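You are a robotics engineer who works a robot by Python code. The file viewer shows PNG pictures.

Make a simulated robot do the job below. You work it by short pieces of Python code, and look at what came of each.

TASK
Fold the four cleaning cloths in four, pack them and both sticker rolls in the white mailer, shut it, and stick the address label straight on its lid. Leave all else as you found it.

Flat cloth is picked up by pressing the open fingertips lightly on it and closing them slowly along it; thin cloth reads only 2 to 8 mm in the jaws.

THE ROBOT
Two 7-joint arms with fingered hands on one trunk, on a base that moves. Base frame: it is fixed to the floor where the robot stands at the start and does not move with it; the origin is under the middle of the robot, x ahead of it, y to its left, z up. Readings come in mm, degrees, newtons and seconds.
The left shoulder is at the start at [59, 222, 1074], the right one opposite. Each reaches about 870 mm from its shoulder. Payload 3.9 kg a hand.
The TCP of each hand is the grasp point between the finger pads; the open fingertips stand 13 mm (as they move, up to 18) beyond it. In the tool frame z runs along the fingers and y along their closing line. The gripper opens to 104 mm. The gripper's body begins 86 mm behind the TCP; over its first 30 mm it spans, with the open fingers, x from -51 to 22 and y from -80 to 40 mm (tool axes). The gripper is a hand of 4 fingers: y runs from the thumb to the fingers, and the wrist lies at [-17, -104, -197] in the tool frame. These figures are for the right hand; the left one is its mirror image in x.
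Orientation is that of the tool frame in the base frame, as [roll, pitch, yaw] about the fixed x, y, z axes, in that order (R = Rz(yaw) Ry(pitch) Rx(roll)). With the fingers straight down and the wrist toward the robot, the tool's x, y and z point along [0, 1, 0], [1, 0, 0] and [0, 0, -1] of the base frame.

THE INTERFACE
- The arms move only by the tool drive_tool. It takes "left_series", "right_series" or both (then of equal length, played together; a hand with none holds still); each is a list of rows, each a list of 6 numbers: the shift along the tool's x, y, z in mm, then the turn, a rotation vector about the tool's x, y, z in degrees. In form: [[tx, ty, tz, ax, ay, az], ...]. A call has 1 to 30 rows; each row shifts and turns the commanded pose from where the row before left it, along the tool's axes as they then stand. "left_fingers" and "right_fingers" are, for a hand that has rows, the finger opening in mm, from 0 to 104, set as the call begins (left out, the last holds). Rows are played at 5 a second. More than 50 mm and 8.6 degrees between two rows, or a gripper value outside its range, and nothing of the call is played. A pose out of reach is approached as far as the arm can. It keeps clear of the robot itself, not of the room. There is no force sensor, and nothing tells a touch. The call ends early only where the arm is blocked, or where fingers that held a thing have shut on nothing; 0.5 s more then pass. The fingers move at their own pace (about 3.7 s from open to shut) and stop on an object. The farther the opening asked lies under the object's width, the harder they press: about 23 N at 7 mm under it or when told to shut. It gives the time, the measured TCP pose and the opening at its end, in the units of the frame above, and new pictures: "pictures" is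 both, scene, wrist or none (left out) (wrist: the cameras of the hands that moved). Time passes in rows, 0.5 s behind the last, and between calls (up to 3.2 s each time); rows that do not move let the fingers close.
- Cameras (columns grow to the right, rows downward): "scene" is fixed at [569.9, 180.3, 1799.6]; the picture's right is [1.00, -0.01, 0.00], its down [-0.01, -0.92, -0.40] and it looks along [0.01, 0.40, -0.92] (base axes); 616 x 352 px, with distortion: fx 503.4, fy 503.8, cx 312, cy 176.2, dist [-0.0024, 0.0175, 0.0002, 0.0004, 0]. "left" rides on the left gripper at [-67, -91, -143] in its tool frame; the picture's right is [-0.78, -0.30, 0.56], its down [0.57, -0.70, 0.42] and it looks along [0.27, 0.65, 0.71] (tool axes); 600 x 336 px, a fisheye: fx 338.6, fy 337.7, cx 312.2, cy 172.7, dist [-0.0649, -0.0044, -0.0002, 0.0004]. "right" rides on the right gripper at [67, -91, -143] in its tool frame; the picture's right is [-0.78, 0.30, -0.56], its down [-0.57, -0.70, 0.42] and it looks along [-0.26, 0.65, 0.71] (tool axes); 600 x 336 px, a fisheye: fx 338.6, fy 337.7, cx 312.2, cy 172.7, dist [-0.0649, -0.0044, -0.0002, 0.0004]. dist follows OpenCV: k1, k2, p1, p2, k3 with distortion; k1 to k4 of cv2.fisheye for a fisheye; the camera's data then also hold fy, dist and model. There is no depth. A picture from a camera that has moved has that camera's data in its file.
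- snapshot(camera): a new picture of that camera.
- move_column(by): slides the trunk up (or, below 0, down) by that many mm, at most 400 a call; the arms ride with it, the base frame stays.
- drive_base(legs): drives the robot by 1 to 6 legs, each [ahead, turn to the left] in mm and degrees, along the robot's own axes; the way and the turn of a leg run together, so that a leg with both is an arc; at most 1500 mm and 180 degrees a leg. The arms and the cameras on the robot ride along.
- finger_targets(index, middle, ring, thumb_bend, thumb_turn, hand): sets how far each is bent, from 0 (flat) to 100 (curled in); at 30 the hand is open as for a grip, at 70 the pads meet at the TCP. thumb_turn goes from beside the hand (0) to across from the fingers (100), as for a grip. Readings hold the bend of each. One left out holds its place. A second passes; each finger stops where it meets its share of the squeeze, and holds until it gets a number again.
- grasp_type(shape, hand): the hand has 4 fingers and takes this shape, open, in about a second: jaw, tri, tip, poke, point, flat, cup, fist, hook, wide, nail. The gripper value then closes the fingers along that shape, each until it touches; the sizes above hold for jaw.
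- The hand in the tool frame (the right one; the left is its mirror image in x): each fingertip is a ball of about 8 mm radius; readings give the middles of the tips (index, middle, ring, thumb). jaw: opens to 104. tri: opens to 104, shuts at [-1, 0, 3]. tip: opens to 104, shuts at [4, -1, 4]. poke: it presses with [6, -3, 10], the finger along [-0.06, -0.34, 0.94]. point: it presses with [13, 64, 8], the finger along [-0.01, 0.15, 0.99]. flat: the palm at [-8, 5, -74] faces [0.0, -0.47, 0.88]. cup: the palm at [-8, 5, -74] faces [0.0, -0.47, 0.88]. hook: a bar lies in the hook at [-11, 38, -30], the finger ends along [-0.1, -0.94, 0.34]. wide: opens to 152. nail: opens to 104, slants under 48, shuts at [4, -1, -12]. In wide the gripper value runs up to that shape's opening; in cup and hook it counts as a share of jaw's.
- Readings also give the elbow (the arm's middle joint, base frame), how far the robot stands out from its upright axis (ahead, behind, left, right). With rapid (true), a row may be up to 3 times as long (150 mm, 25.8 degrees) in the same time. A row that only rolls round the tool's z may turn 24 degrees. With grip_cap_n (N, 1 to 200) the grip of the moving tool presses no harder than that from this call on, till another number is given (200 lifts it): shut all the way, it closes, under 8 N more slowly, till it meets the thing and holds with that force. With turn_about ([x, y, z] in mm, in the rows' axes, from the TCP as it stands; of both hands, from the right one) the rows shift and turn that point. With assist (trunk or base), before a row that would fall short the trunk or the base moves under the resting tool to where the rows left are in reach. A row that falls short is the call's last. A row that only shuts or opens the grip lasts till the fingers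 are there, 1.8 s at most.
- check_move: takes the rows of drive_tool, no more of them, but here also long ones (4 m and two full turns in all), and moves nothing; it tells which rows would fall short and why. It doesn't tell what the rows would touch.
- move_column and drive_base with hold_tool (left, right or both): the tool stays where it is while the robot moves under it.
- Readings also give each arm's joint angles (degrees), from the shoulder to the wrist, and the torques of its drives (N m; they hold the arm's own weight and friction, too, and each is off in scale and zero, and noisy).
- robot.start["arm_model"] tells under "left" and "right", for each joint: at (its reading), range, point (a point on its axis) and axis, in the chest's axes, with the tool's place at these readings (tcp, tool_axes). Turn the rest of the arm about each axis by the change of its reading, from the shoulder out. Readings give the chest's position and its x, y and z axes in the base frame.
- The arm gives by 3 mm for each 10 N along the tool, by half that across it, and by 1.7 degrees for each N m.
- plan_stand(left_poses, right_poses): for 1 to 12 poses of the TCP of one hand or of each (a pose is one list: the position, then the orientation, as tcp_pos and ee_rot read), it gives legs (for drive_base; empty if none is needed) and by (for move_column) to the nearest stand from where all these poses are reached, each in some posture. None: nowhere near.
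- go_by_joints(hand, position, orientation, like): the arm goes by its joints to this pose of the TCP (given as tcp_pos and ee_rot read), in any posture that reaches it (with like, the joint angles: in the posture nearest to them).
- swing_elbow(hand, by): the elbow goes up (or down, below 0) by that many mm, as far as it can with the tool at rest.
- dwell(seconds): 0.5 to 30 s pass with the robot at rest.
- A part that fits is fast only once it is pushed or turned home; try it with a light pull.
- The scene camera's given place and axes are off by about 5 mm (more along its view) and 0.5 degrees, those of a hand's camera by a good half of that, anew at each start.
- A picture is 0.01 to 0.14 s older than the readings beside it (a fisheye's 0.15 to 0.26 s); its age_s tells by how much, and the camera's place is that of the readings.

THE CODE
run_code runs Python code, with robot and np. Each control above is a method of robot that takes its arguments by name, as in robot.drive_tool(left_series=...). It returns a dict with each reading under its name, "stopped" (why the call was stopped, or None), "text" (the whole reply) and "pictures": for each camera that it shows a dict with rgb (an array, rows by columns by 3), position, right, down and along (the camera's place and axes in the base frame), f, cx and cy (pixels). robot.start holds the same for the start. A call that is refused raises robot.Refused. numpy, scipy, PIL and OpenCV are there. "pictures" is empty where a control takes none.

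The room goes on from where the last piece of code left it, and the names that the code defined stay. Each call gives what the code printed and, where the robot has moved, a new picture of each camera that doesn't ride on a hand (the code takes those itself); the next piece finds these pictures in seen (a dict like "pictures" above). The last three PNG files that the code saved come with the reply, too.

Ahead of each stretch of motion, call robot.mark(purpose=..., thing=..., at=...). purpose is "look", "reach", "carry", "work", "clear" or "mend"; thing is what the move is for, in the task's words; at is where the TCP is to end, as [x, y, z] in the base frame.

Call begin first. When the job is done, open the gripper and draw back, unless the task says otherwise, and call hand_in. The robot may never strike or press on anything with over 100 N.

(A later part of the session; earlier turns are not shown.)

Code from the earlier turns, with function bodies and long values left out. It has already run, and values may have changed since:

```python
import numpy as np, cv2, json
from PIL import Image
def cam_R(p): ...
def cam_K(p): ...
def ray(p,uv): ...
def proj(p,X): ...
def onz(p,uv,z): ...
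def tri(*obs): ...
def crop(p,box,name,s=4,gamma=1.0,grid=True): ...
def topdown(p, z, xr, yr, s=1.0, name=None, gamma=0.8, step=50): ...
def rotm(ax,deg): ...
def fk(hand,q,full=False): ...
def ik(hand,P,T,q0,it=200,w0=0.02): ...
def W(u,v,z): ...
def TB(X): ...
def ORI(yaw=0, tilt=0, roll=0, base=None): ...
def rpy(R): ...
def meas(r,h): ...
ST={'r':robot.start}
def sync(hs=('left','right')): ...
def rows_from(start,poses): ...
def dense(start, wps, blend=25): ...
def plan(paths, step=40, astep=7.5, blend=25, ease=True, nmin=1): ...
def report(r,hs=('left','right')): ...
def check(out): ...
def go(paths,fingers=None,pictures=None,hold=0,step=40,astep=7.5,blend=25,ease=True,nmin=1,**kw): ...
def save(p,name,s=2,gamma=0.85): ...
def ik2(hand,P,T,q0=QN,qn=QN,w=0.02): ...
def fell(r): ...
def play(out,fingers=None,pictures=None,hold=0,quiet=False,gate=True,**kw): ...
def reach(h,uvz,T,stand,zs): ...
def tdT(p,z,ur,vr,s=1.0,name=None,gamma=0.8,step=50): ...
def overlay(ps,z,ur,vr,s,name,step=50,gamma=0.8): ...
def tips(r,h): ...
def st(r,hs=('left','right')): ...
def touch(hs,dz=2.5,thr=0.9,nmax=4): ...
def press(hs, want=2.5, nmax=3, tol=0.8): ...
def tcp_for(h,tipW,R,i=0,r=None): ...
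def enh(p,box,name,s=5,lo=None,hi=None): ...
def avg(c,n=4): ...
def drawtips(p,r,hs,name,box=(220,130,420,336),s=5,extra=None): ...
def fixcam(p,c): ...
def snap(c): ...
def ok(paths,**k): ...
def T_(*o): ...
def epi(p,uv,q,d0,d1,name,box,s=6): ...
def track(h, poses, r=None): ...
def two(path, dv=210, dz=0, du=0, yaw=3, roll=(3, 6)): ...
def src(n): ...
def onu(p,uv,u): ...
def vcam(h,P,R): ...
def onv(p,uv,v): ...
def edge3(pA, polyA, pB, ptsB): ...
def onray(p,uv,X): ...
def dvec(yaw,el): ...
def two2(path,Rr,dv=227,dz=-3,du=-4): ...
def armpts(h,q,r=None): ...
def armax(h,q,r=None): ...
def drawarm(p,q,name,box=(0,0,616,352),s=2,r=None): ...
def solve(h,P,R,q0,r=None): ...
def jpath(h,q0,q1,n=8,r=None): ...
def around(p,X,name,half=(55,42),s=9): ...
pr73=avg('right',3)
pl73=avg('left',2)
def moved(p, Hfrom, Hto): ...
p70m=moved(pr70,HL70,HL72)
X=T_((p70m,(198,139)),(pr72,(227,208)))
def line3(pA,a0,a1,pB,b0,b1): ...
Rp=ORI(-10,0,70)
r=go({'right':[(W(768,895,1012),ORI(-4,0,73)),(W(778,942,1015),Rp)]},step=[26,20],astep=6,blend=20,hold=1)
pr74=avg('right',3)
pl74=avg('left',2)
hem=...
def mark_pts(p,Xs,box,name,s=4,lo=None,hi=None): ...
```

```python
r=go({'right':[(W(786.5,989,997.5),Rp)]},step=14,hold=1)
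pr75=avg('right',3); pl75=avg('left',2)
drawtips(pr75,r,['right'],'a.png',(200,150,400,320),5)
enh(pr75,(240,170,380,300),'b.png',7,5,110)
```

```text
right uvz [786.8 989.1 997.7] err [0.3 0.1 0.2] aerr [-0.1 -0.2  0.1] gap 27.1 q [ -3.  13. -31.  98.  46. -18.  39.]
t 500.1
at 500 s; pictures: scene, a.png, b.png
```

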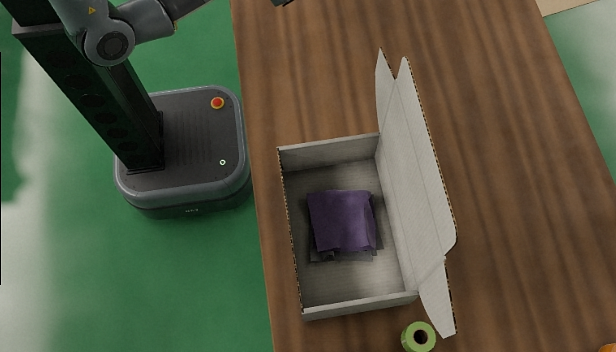

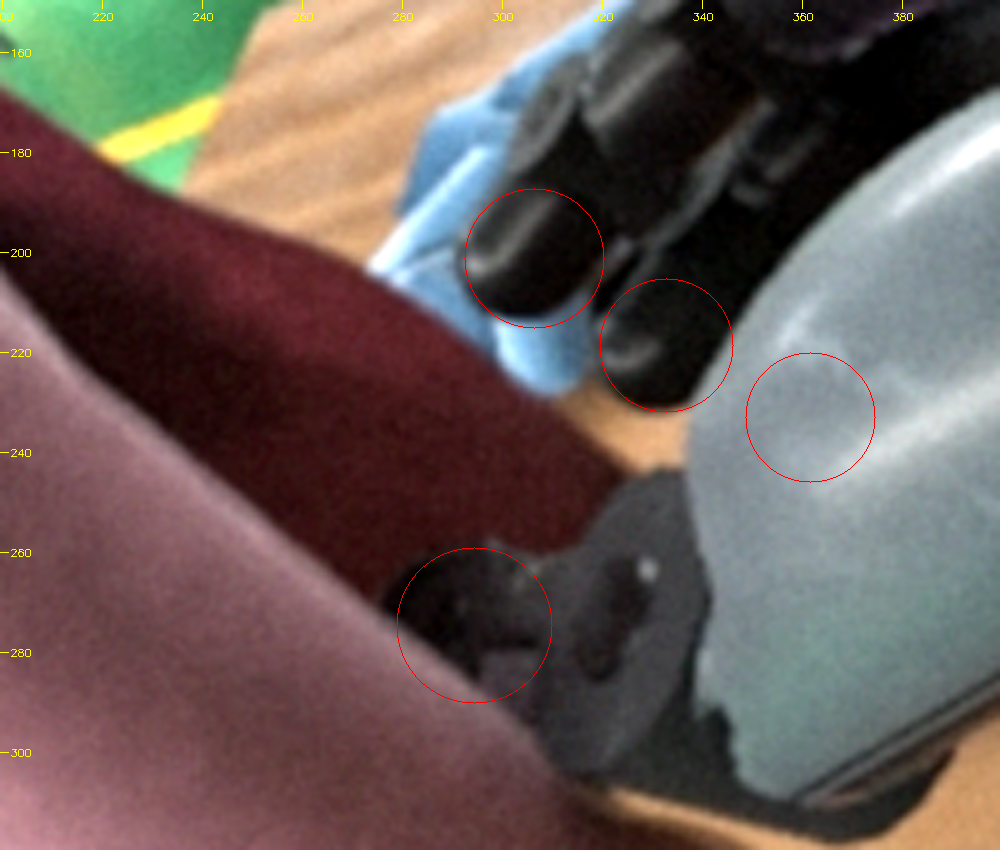

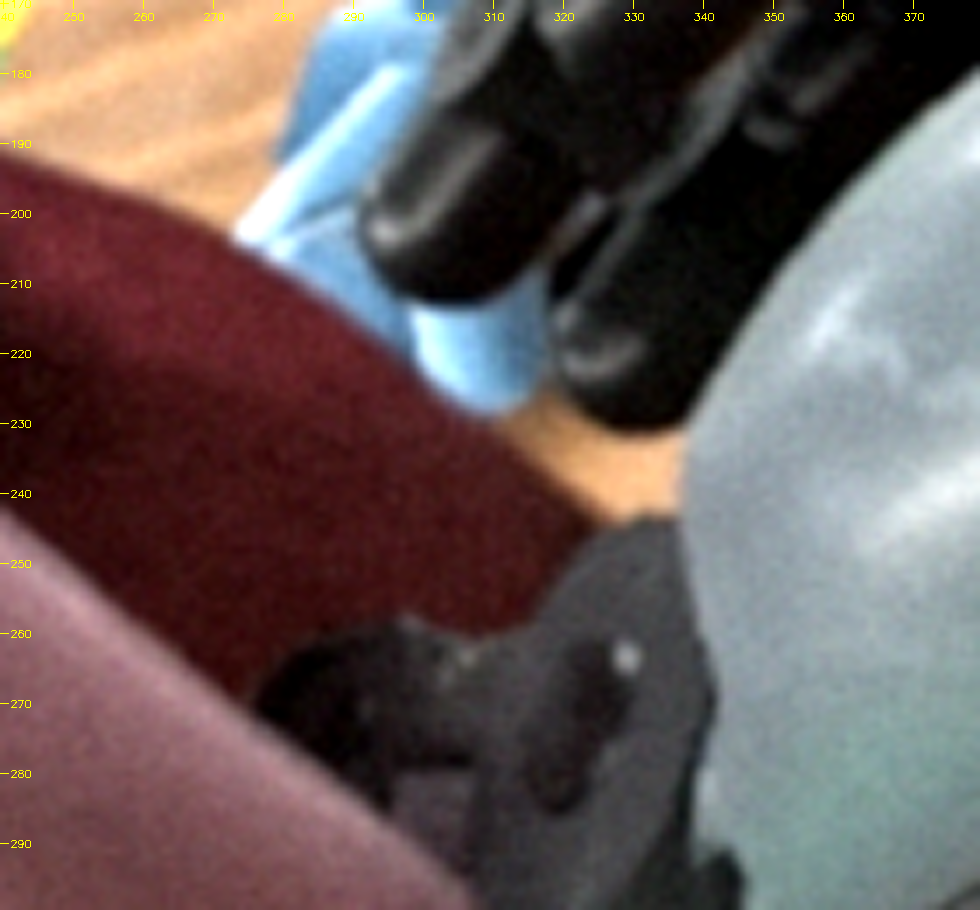

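```python
PR,RR=meas(ST['r'],'right')
def edgeT(pA,polyA,pB,ptsB,H):
    polyA=np.array(polyA,float); t=np.r_[0,np.cumsum(np.linalg.norm(np.diff(polyA,axis=0),axis=1))]
    s=np.linspace(0,t[-1],150); Q=np.stack([np.interp(s,t,polyA[:,k]) for k in (0,1)],1)
    for b in ptsB:
        best=min(((np.abs(np.array(tri((pA,tuple(q)),(pB,b))[1])).sum(),i) for i,q in enumerate(Q)))
        X,e=tri((pA,tuple(Q[best[1]])),(pB,b)); print(b,Q[best[1]].round(),TB(X),'tool',((X-H[0])@H[1]).round(1),round(best[0],1))
pb=[(325,245),(312,234),(300,223),(286,211),(272,203),(240,191),(220,182)]
edgeT(pr73,[(226.5,209.5),(210,196),(195,182),(180,173),(165,170),(140,152),(120,138)],pr75,pb,(PR,RR))
print(); edgeT(pr74,[(295,280),(273,264),(255,251),(235,238),(215,231),(200,225),(165,203)],pr75,pb,(PR,RR))
print(); edgeT(p70m,[(198,139),(188,112),(180,95),(170,80),(158,52),(146,32)],pr75,pb,(PR,RR))
for y in (-10,-5,0,5):
    print(y,[ (((onray(pr75,b,PR)*0+ (lambda d,o:o+d*((y-(o-PR)@RR[:,1])/(d@RR[:,1])))(ray(pr75,b)[0],np.array(pr75['position'])))-PR)@RR).round() for b in pb[:4]])
```

```text
(325, 245) [216. 201.] [777.7 977.7 999.5] tool [ -2.7  -7.1 -12.6] 0.0
(312, 234) [207. 193.] [ 778.2  979.3 1009.1] tool [  6.9  -6.8 -14.3] 0.0
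(300, 223) [199. 186.] [ 778.8  980.7 1017.9] tool [ 15.7  -6.4 -16. ] 0.3
(286, 211) [191. 179.] [ 778.5  981.7 1027.6] tool [ 25.1  -6.9 -18.4] 0.2
(272, 203) [182. 174.] [ 777.3  983.6 1035.6] tool [ 33.2  -8.3 -19.6] 0.1
(240, 191) [162. 168.] [ 769.4  984.9 1052.9] tool [ 49.5 -16.2 -25.7] 0.3
(220, 182) [155. 163.] [ 771.   991.5 1059.7] tool [ 58.2 -15.8 -21.6] 0.3

(325, 245) [276. 266.] [ 772.   973.  1005.8] tool [  1.3 -11.8 -20.1] 0.2
(312, 234) [264. 258.] [ 771.8  974.  1015.6] tool [ 10.9 -12.1 -22.5] 0.2
(300, 223) [254. 250.] [ 770.6  973.7 1025.3] tool [ 19.8 -13.3 -26.3] 0.0
(286, 211) [241. 242.] [ 768.1  972.7 1036.4] tool [ 29.7 -15.5 -31.5] 0.3
(272, 203) [230. 236.] [ 767.9  975.  1042.7] tool [ 36.4 -16.1 -31.5] 0.4
(240, 191) [205. 227.] [ 766.   981.7 1055. ] tool [ 50.1 -19.  -29.9] 0.4
(220, 182) [191. 219.] [ 768.9  989.3 1060.9] tool [ 58.4 -17.5 -24.4] 0.5

(325, 245) [194. 127.] [ 774.7  975.2 1002.7] tool [ -0.7  -9.6 -16.5] 0.2
(312, 234) [190. 119.] [ 776.5  978.  1010.9] tool [  8.1  -8.3 -16.5] 0.3
(300, 223) [188. 111.] [ 778.2  980.2 1018.4] tool [ 16.   -6.9 -16.7] 0.3
(286, 211) [184. 103.] [ 779.4  982.6 1027. ] tool [ 24.9  -6.1 -17.3] 0.3
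(272, 203) [181.  97.] [ 779.4  985.5 1034. ] tool [ 32.5  -6.6 -17. ] 0.0
(240, 191) [173.  85.] [ 776.5  992.  1048.4] tool [ 48.  -10.5 -16.4] 0.5
(220, 182) [169.  78.] [ 775.1  996.  1057.1] tool [ 57.5 -12.5 -15.9] 0.9
-10 [array([ -0., -10., -17.]), array([  9., -10., -19.]), array([ 18., -10., -21.]), array([ 27., -10., -23.])]
-5 [array([-5., -5., -9.]), array([  6.,  -5., -11.]), array([ 15.,  -5., -14.]), array([ 24.,  -5., -16.])]
0 [array([-9., -0., -1.]), array([ 2.,  0., -4.]), array([12., -0., -6.]), array([22.,  0., -8.])]
5 [array([-13.,   5.,   6.]), array([-2.,  5.,  4.]), array([8., 5., 1.]), array([19.,  5., -1.])]
at 500 s; pictures: none, as the robot has not moved
```

```python
r=play({'right':[]},fingers={'right':0},hold=7); st(r,['right'])
pr76=avg('right',3); pl76=avg('left',2)
enh(pr76,(200,150,400,320),'a.png',5)
crop(pl76,(300,100,540,336),'b.png',4,0.8)
```

```text
right uvz [786.5 989.  997.7] err [0.  0.  0.2] aerr [-0.1 -0.2  0.1] gap 0.0 q [ -4.  13. -31.  98.  46. -18.  39.]
t 504.4
right err [0.  0.  0.2] tipz [1003.3  985.5  970.5  996. ] gap 0.0 tq [6.3, -1.44, 1.97, 8.61, -0.49, 0.9, -0.1] bend [70.0, 71.0, 72.0, 70.0, 100.0]
at 504 s; pictures: scene, a.png, b.png
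```

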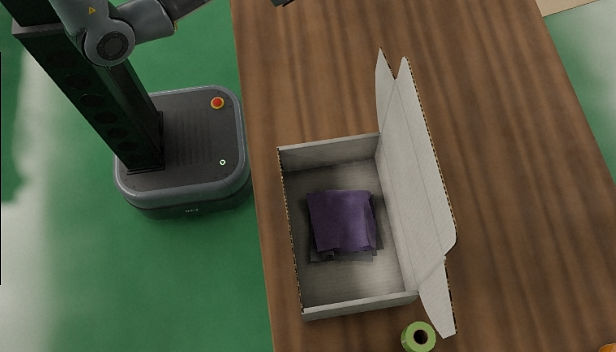

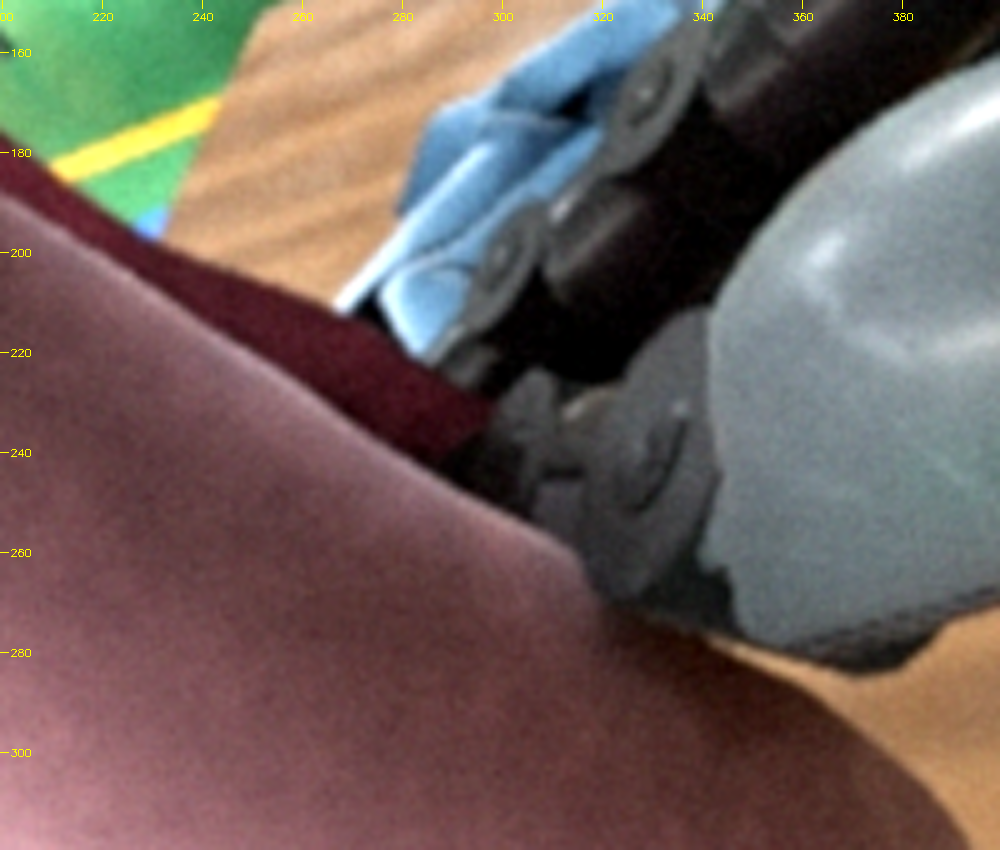

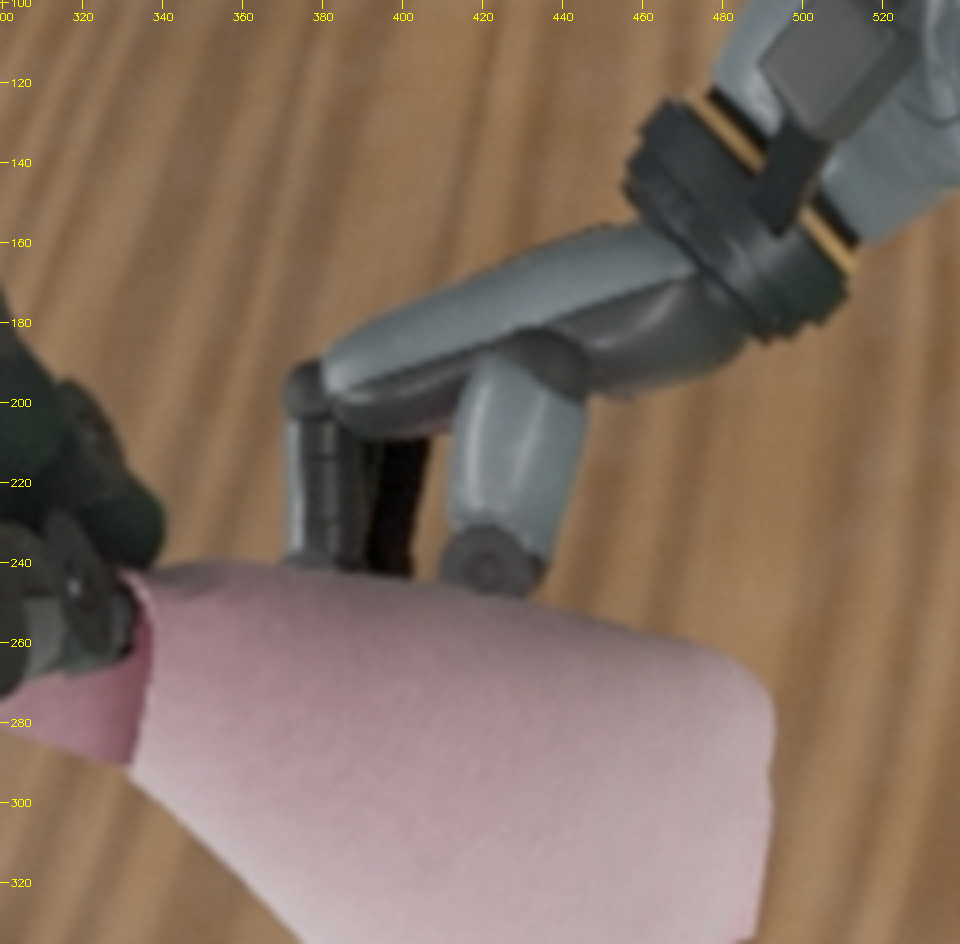

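```python
robot.mark(purpose='work',thing='pink cloth',at=list(map(float,W(750,850,1160))))
pth={'right':[(W(778,925,1030),ORI(-2,-2,62)),(W(765,878,1090),ORI(14,-6,45)),(W(750,850,1160),ORI(40,-10,20))],
     'left':[(W(764,1025,1150),ORI(-42,3,-8)),(W(778,1030,1108),ORI(-30,2,-24)),(W(800,962,1055),ORI(-15,0,-45))]}
pn=plan(pth,step=22,astep=6,blend=30)
print(ok(pth),[round(np.linalg.norm(a[0]-b[0])) for a,b in zip(pn['left'],pn['right'])])
print(track('right',pn['right'])[-1].round(),track('left',pn['left'])[-1].round())
```

```text
ok [164, 156, 153, 149, 146, 144, 144, 144, 143, 143, 142, 144, 149, 157, 161]
[ 30.  53. -28. 120.  76. -77.  20.   0.   0.] [ 35.  51. -63. 107.  50. -23.  65.   0.   0.]
at 504 s; pictures: scene
```

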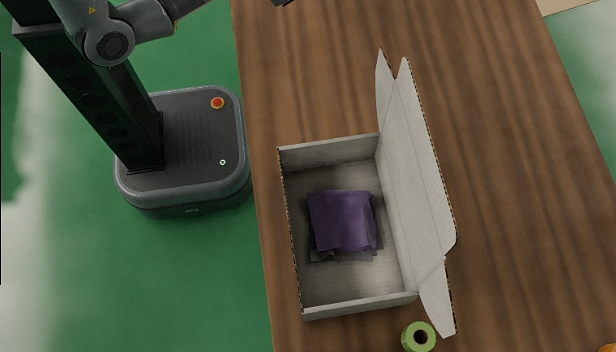

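```python
r=play(pn,hold=1)
pr77=avg('right',3); pl77=avg('left',3)
crop(pr77,(0,0,600,336),'a.png',2,0.8); crop(pl77,(0,0,600,336),'b.png',2,0.8)
```

```text
right uvz [ 749.2  851.2 1161.2] err [-0.8  1.2  1.2] aerr [-0.5 -0.2 -0. ] gap 0.0 q [ 30.  53. -28. 120.  75. -78.  21.]
left uvz [ 799.9  962.9 1055.2] err [-0.1  0.9  0.2] aerr [ 0.1 -0.3  0.1] gap 0.0 q [ 35.  51. -63. 107.  49. -22.  66.]
t 507.9
at 508 s; pictures: scene, a.png, b.png
```

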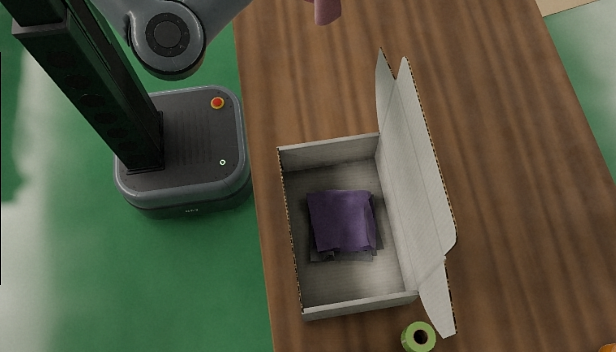

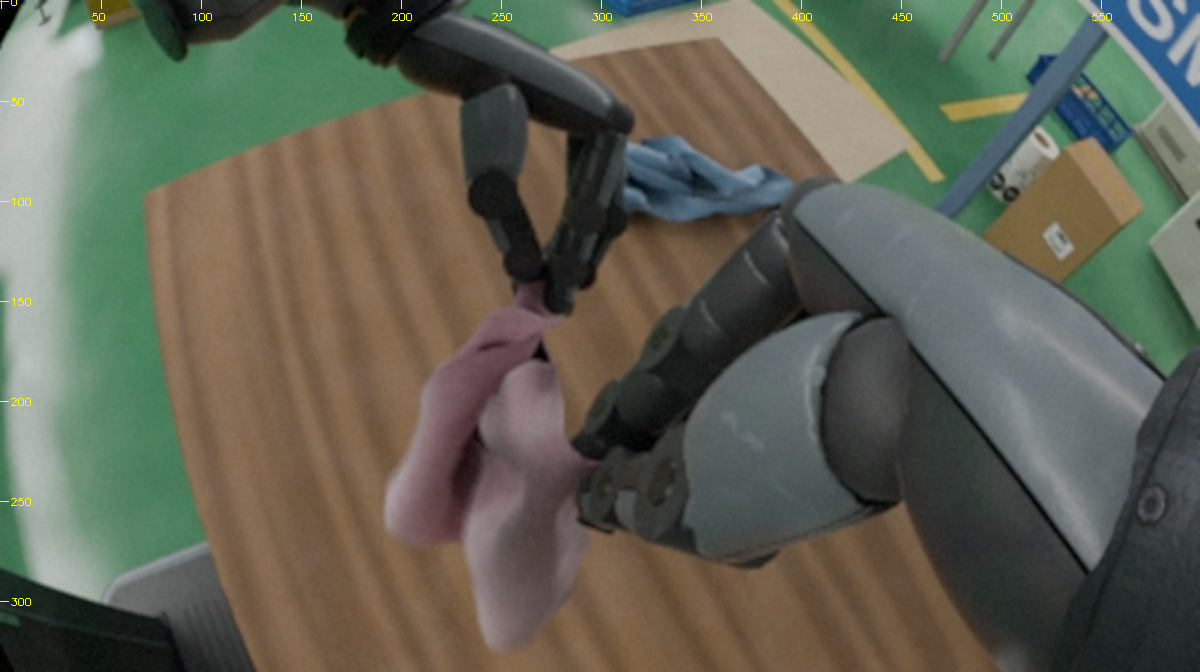

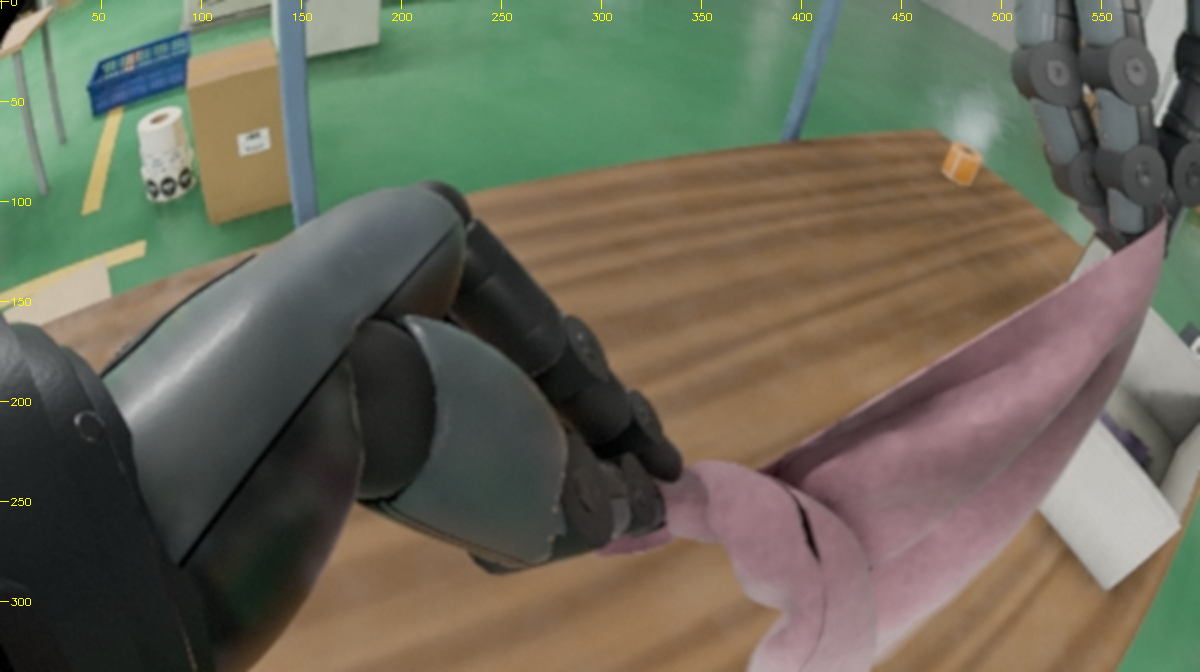

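```python
r=play({'left':[]},fingers={'left':28},hold=4,quiet=True)
pth={'left':[(W(800,1010,1050),ORI(-10,0,-52)),(W(745,1040,965),ORI(-8,0,-72))]}
print(ok(pth))
r=go(pth,step=30,blend=30,hold=3)
pr78=avg('right',2); pl78=avg('left',2)
crop(pr78,(0,0,600,336),'a.png',2,0.8); crop(pl78,(0,0,600,336),'b.png',2,0.8)
```

```text
ok
left uvz [ 744.4 1040.7  965.4] err [-0.6  0.7  0.4] aerr [ 0.2 -0.3 -0.3] gap 30.1 q [ 40.  56. -96.  91.  59.  34.  75.]
t 514.8
at 515 s; pictures: scene, a.png, b.png
```

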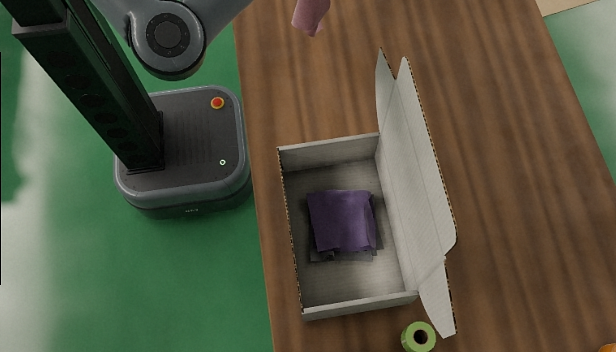

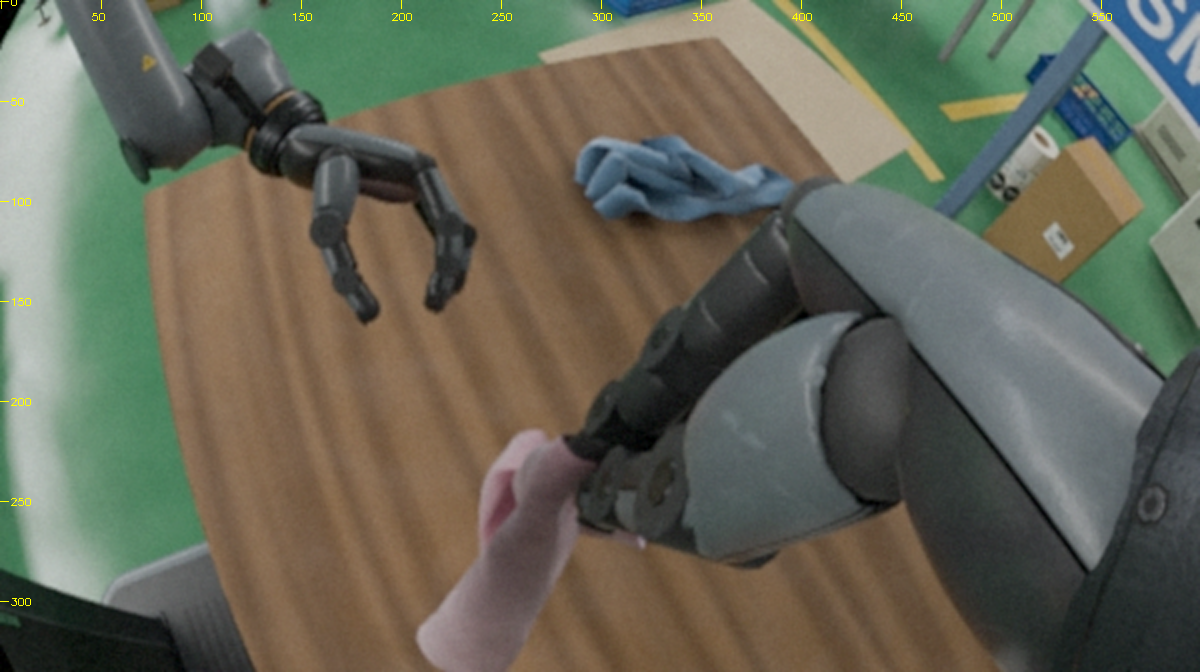

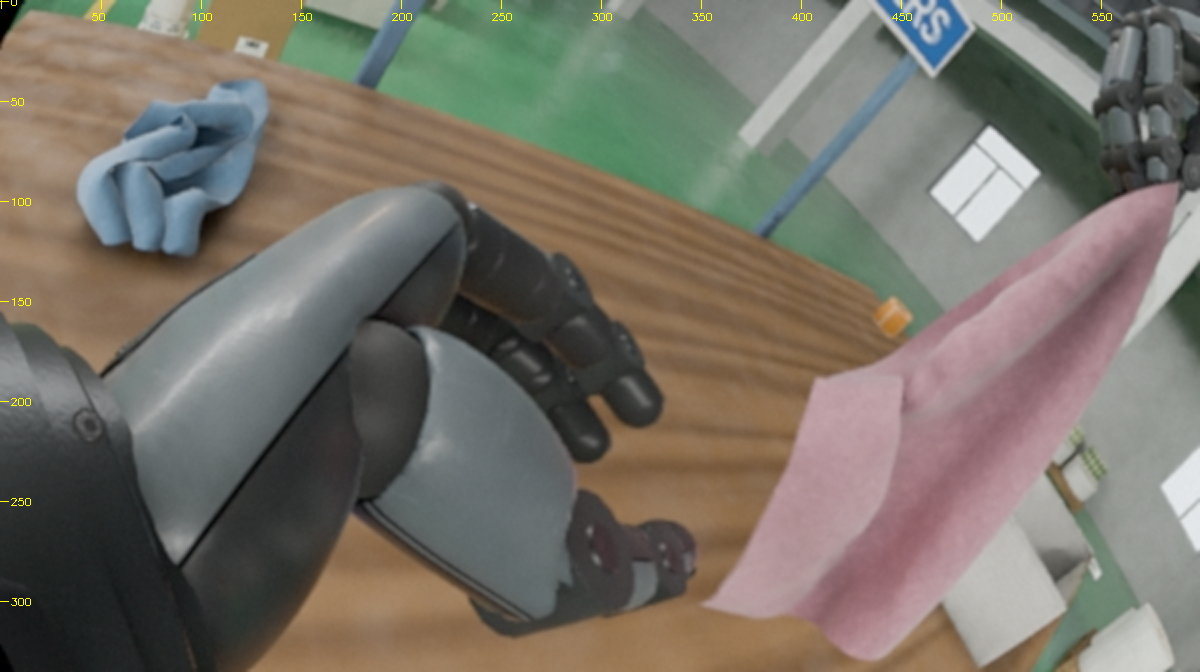

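```python
pr79=avg('right',4); pl79=avg('left',4); ps79=avg('scene',4)
enh(pl79,(330,70,600,336),'a.png',4,60,230); enh(pr79,(180,190,340,336),'b.png',6); enh(ps79,(270,0,360,60),'c.png',10)
```

```text
at 517 s; pictures: a.png, b.png, c.png
```

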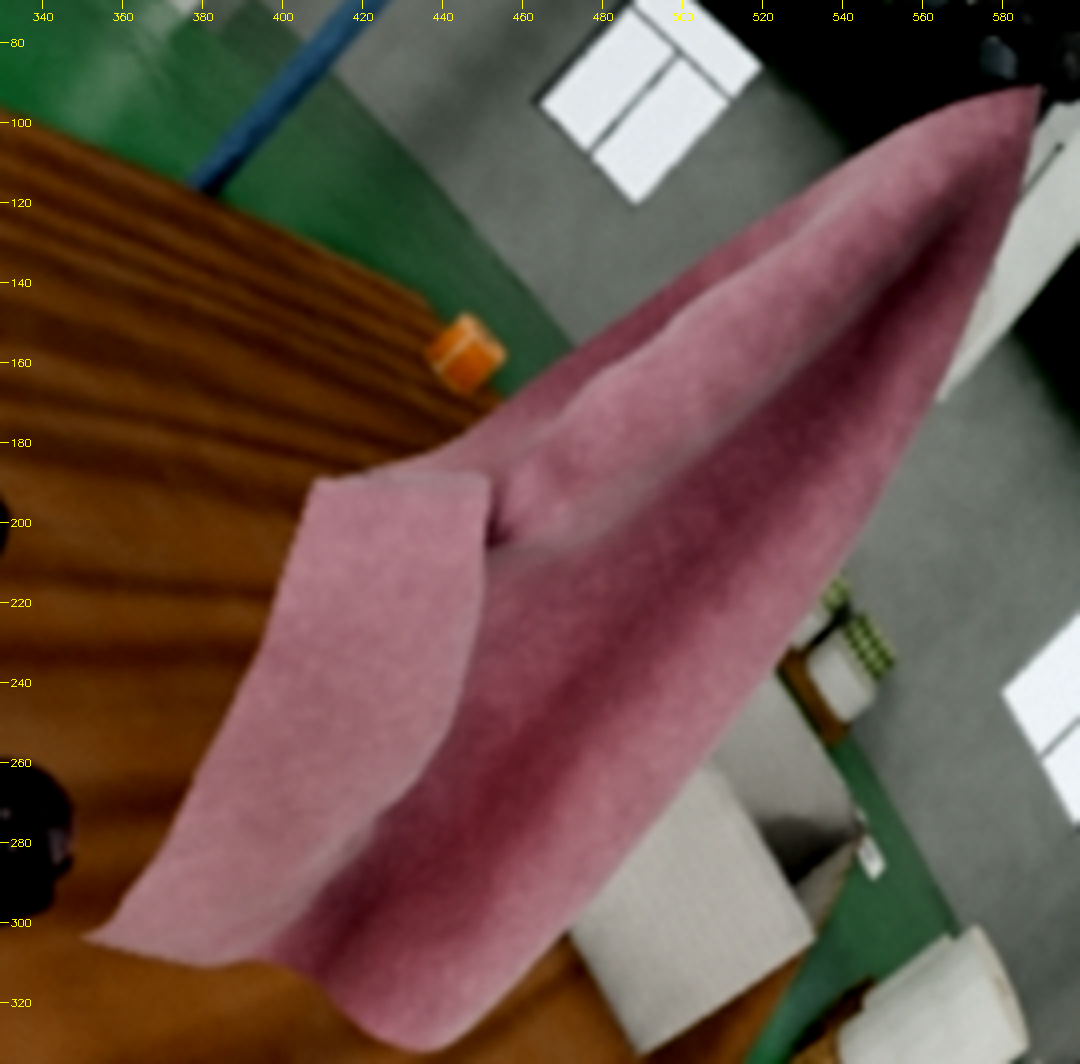

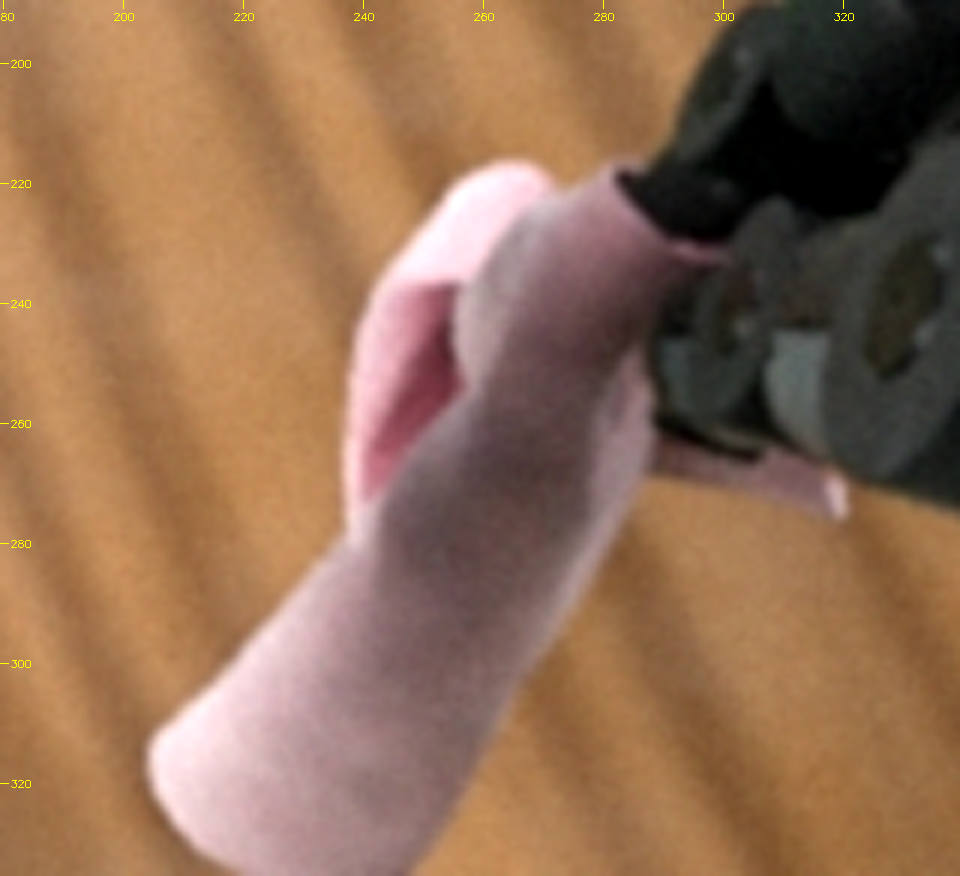

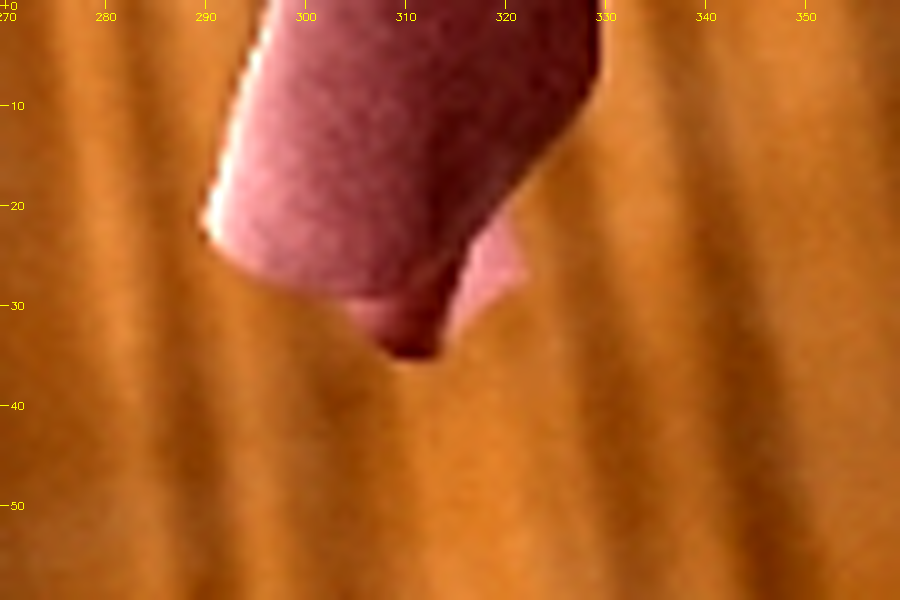

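```python
PR,RR=meas(ST['r'],'right'); print(TB(pl79['position']),TB(pr79['position']))
for nm,uv in [('A',(408,190)),('B',(452,189)),('C',(351,304)),('E',(435,332)),('dimple',(453,204)),('mid',(440,255))]:
    print(nm,[(list(map(int,onv(pl79,uv,v)[0].round())),round(np.linalg.norm(W(*onv(pl79,uv,v)[0])-PR))) for v in (820,850,880,910)])
print('C',end=' '); T_((pl79,(351,304)),(ps79,(322.5,27)))
print('E',end=' '); T_((pl79,(435,332)),(ps79,(290,22)))
print('E',end=' '); T_((pl79,(435,332)),(pr79,(204,316)))
for uv in [(265,216),(245,236),(238,260),(320,275),(317,268)]:
    for nm,a in [('A',(408,190)),('B',(452,189)),('C',(351,304))]:
        X,e=tri((pl79,a),(pr79,uv)); 
        if np.abs(e).max()<6: print(uv,nm,TB(X),e)
```

```text
[ 670.9 1167.8 1073.4] [ 694.6  823.2 1332.3]
A [([824, 820, 940], 235), ([811, 850, 952], 218), ([798, 880, 963], 206), ([785, 910, 975], 199)]
B [([787, 820, 984], 183), ([777, 850, 992], 171), ([767, 880, 1000], 165), ([757, 910, 1007], 165)]
C [([757, 820, 782], 380), ([749, 850, 808], 353), ([742, 880, 833], 330), ([734, 910, 858], 309)]
E [([664, 820, 872], 303), ([665, 850, 890], 284), ([665, 880, 907], 269), ([666, 910, 924], 258)]
dimple [([773, 820, 975], 190), ([764, 850, 983], 178), ([755, 880, 992], 172), ([747, 910, 1000], 171)]
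mid [([738, 820, 928], 235), ([732, 850, 941], 221), ([726, 880, 953], 211), ([720, 910, 966], 206)]
C [742.8 887.4 839.2] [[-0.8, -2.2], [-1.0, 0.4]] dist to right 324 to left 199
E [665.4 864.8 898.4] [[-0.2, -0.4], [-0.2, 0.0]] dist to right 276 to left 204
E [662.3 856.6 893.8] [[1.2, 1.8], [1.6, -0.7]] dist to right 281 to left 214
(265, 216) A [777.6 922.8 979.3] [[0.7, 1.4], [0.8, -0.8]]
(238, 260) C [736.1 912.1 859.5] [[-1.0, -1.8], [-1.2, 0.8]]
(320, 275) A [811.9 838.6 946.6] [[1.6, 3.2], [2.3, -2.4]]
(320, 275) B [788.7 834.2 989.2] [[-2.6, -5.6], [-4.7, 4.2]]
(317, 268) A [810.1 847.1 950.1] [[0.9, 1.8], [1.3, -1.3]]
at 517 s; pictures: none, as the robot has not moved
```

```python
T_((ps79,(329.5,9)),(pr79,(320,275)))
T_((ps79,(329.5,9)),(pl79,(408,190)))
T_((ps79,(311,35)),(pl79,(380,311)))
def epi(pA,uv,pB,ds=(150,600)):
    o=np.array(pA['position']); d=ray(pA,uv)[0]
    return [o+d*t for t in np.linspace(ds[0],ds[1],10)]
for uv in [(320,275),(265,216),(245,236),(255,236),(240,272)]:
    print(uv,[(int(TB(Xx)[2]),tuple(map(int,np.ravel(proj(pl79,Xx)).round()))) for Xx in epi(pr79,uv,pl79,(300,500))])
enh(pl79,(380,150,500,270),'a.png',9,70,200)
enh(pr79,(225,205,330,290),'b.png',10,60,230)
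```

```text
[773.3 833.  971. ] [[11.6, -5.2], [-19.9, 13.9]] dist to right 192 to left 210
[778.3 860.5 947.5] [[11.0, -7.4], [8.9, 25.8]] dist to right 216 to left 184
[716.2 861.6 849. ] [[1.3, -0.3], [1.0, 2.3]] dist to right 314 to left 215
(320, 275) [(1044, (491, 154)), (1023, (473, 163)), (1002, (456, 173)), (980, (439, 182)), (959, (422, 191)), (938, (406, 199)), (916, (390, 207)), (895, (375, 214)), (874, (361, 221)), (852, (348, 228))]
(265, 216) [(1050, (488, 151)), (1029, (466, 163)), (1008, (443, 176)), (987, (419, 188)), (966, (396, 199)), (945, (373, 211)), (925, (351, 221)), (904, (330, 231)), (883, (311, 239)), (862, (292, 248))]
(245, 236) [(1043, (502, 179)), (1022, (481, 193)), (1001, (459, 207)), (979, (436, 221)), (958, (414, 234)), (937, (392, 246)), (915, (370, 257)), (894, (350, 268)), (873, (330, 277)), (851, (312, 286))]
(255, 236) [(1044, (498, 172)), (1023, (476, 185)), (1001, (455, 198)), (980, (432, 211)), (959, (410, 224)), (937, (389, 235)), (916, (368, 246)), (895, (348, 256)), (873, (329, 265)), (852, (311, 274))]
(240, 272) [(1036, (515, 202)), (1014, (495, 217)), (992, (476, 232)), (971, (456, 245)), (949, (436, 258)), (927, (417, 270)), (905, (398, 282)), (883, (380, 292)), (861, (363, 301)), (839, (347, 310))]
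at 517 s; pictures: a.png, b.png
```

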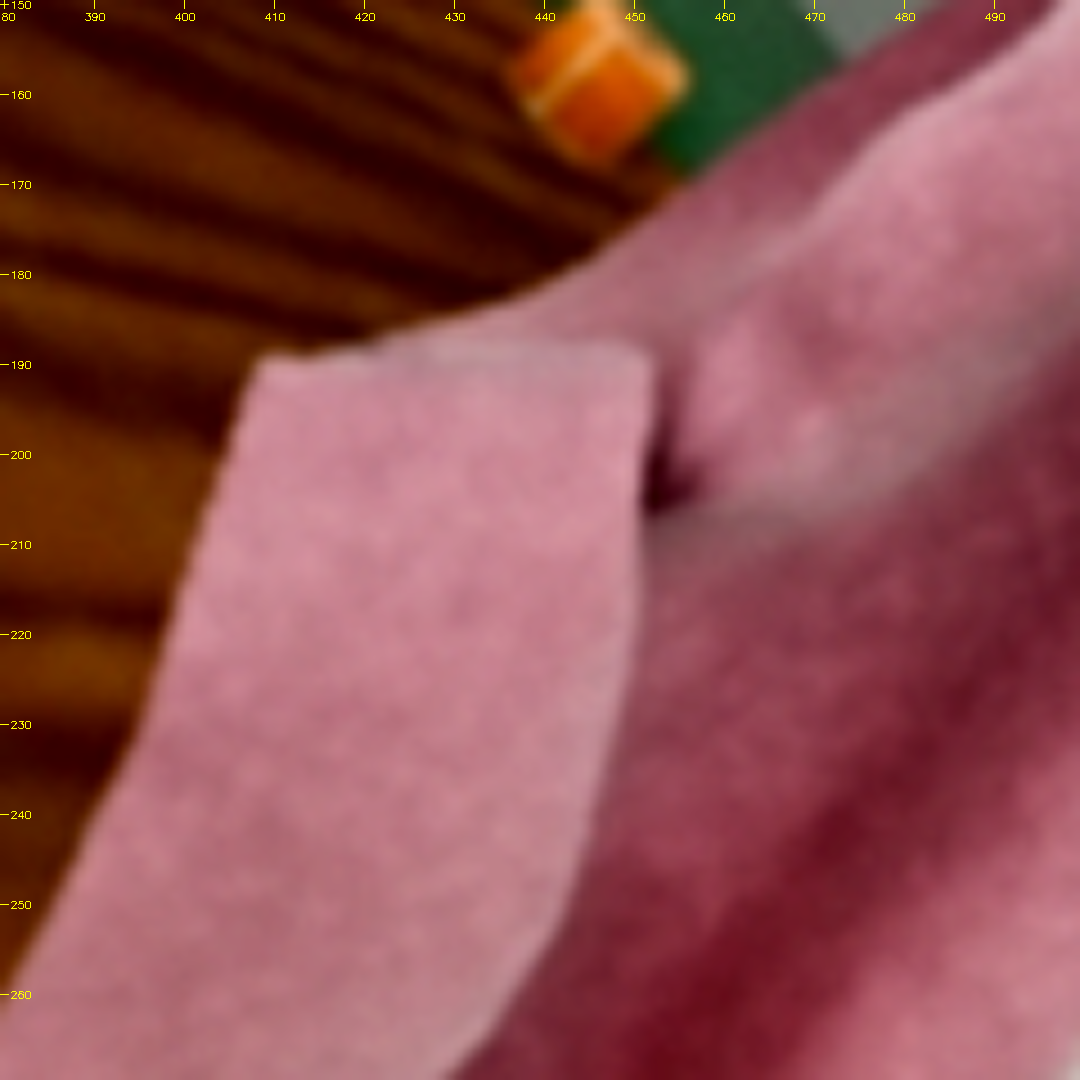

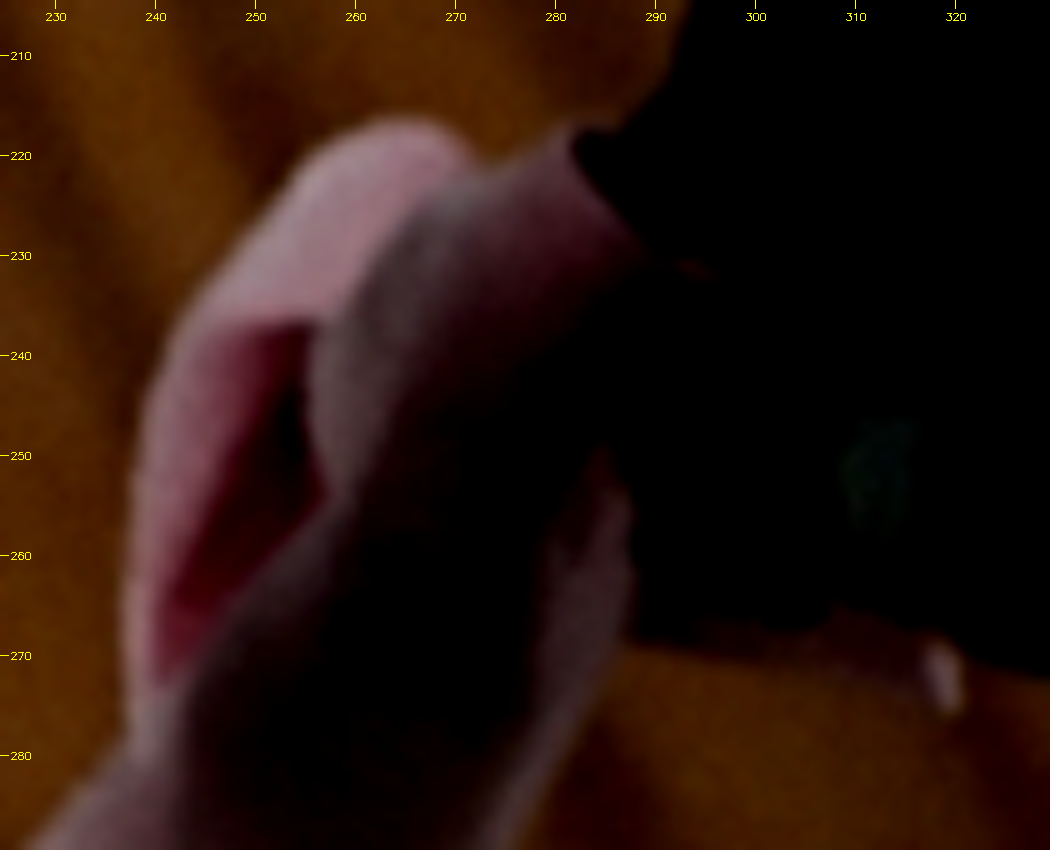

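```python
HR79=meas(ST['r'],'right')
for y in (110,120,130):
    pth={'right':[(W(745,850,1162),ORI((40+y)/2,-10,20)),(W(740,850,1165),ORI(y,-10,20))]}
    print(y,ok(pth), track('right',plan(pth)['right'])[-1].round())
```

```text
110 ok [  50.   41.  -38.   96.   98. -106.  -42.    0.    0.]
120 ok [  53.   39.  -40.   94.   99. -110.  -50.    0.    0.]
130 ok [  55.   37.  -42.   92.   99. -114.  -57.    0.    0.]
at 517 s; pictures: scene
```

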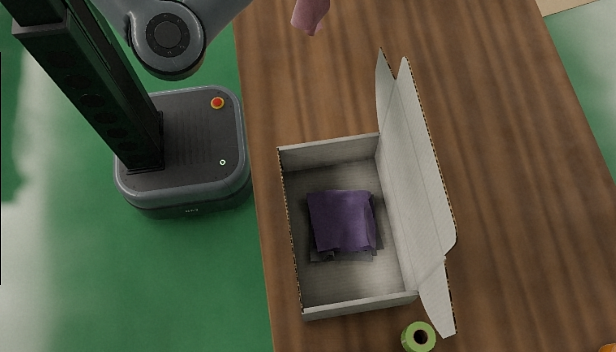

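```python
pth={'right':[(W(745,850,1162),ORI(78,-10,19)),(W(740,850,1165),ORI(115,-10,17))]}
r=go(pth,astep=6.5,hold=3)
pr80=avg('right',3); pl80=avg('left',3); ps80=avg('scene',3); HR80=meas(r,'right')
enh(pl80,(300,70,600,336),'a.png',4,60,230); enh(pr80,(180,190,380,336),'b.png',5); enh(ps80,(270,0,360,60),'c.png',10)
```

```text
right uvz [ 739.9  850.5 1165.8] err [-0.1  0.5  0.8] aerr [-0.4  0.  -0.2] gap 0.0 q [  54.   44.  -43.   98.  102. -102.  -47.]
t 520.1
at 520 s; pictures: scene, a.png, b.png, c.png
```

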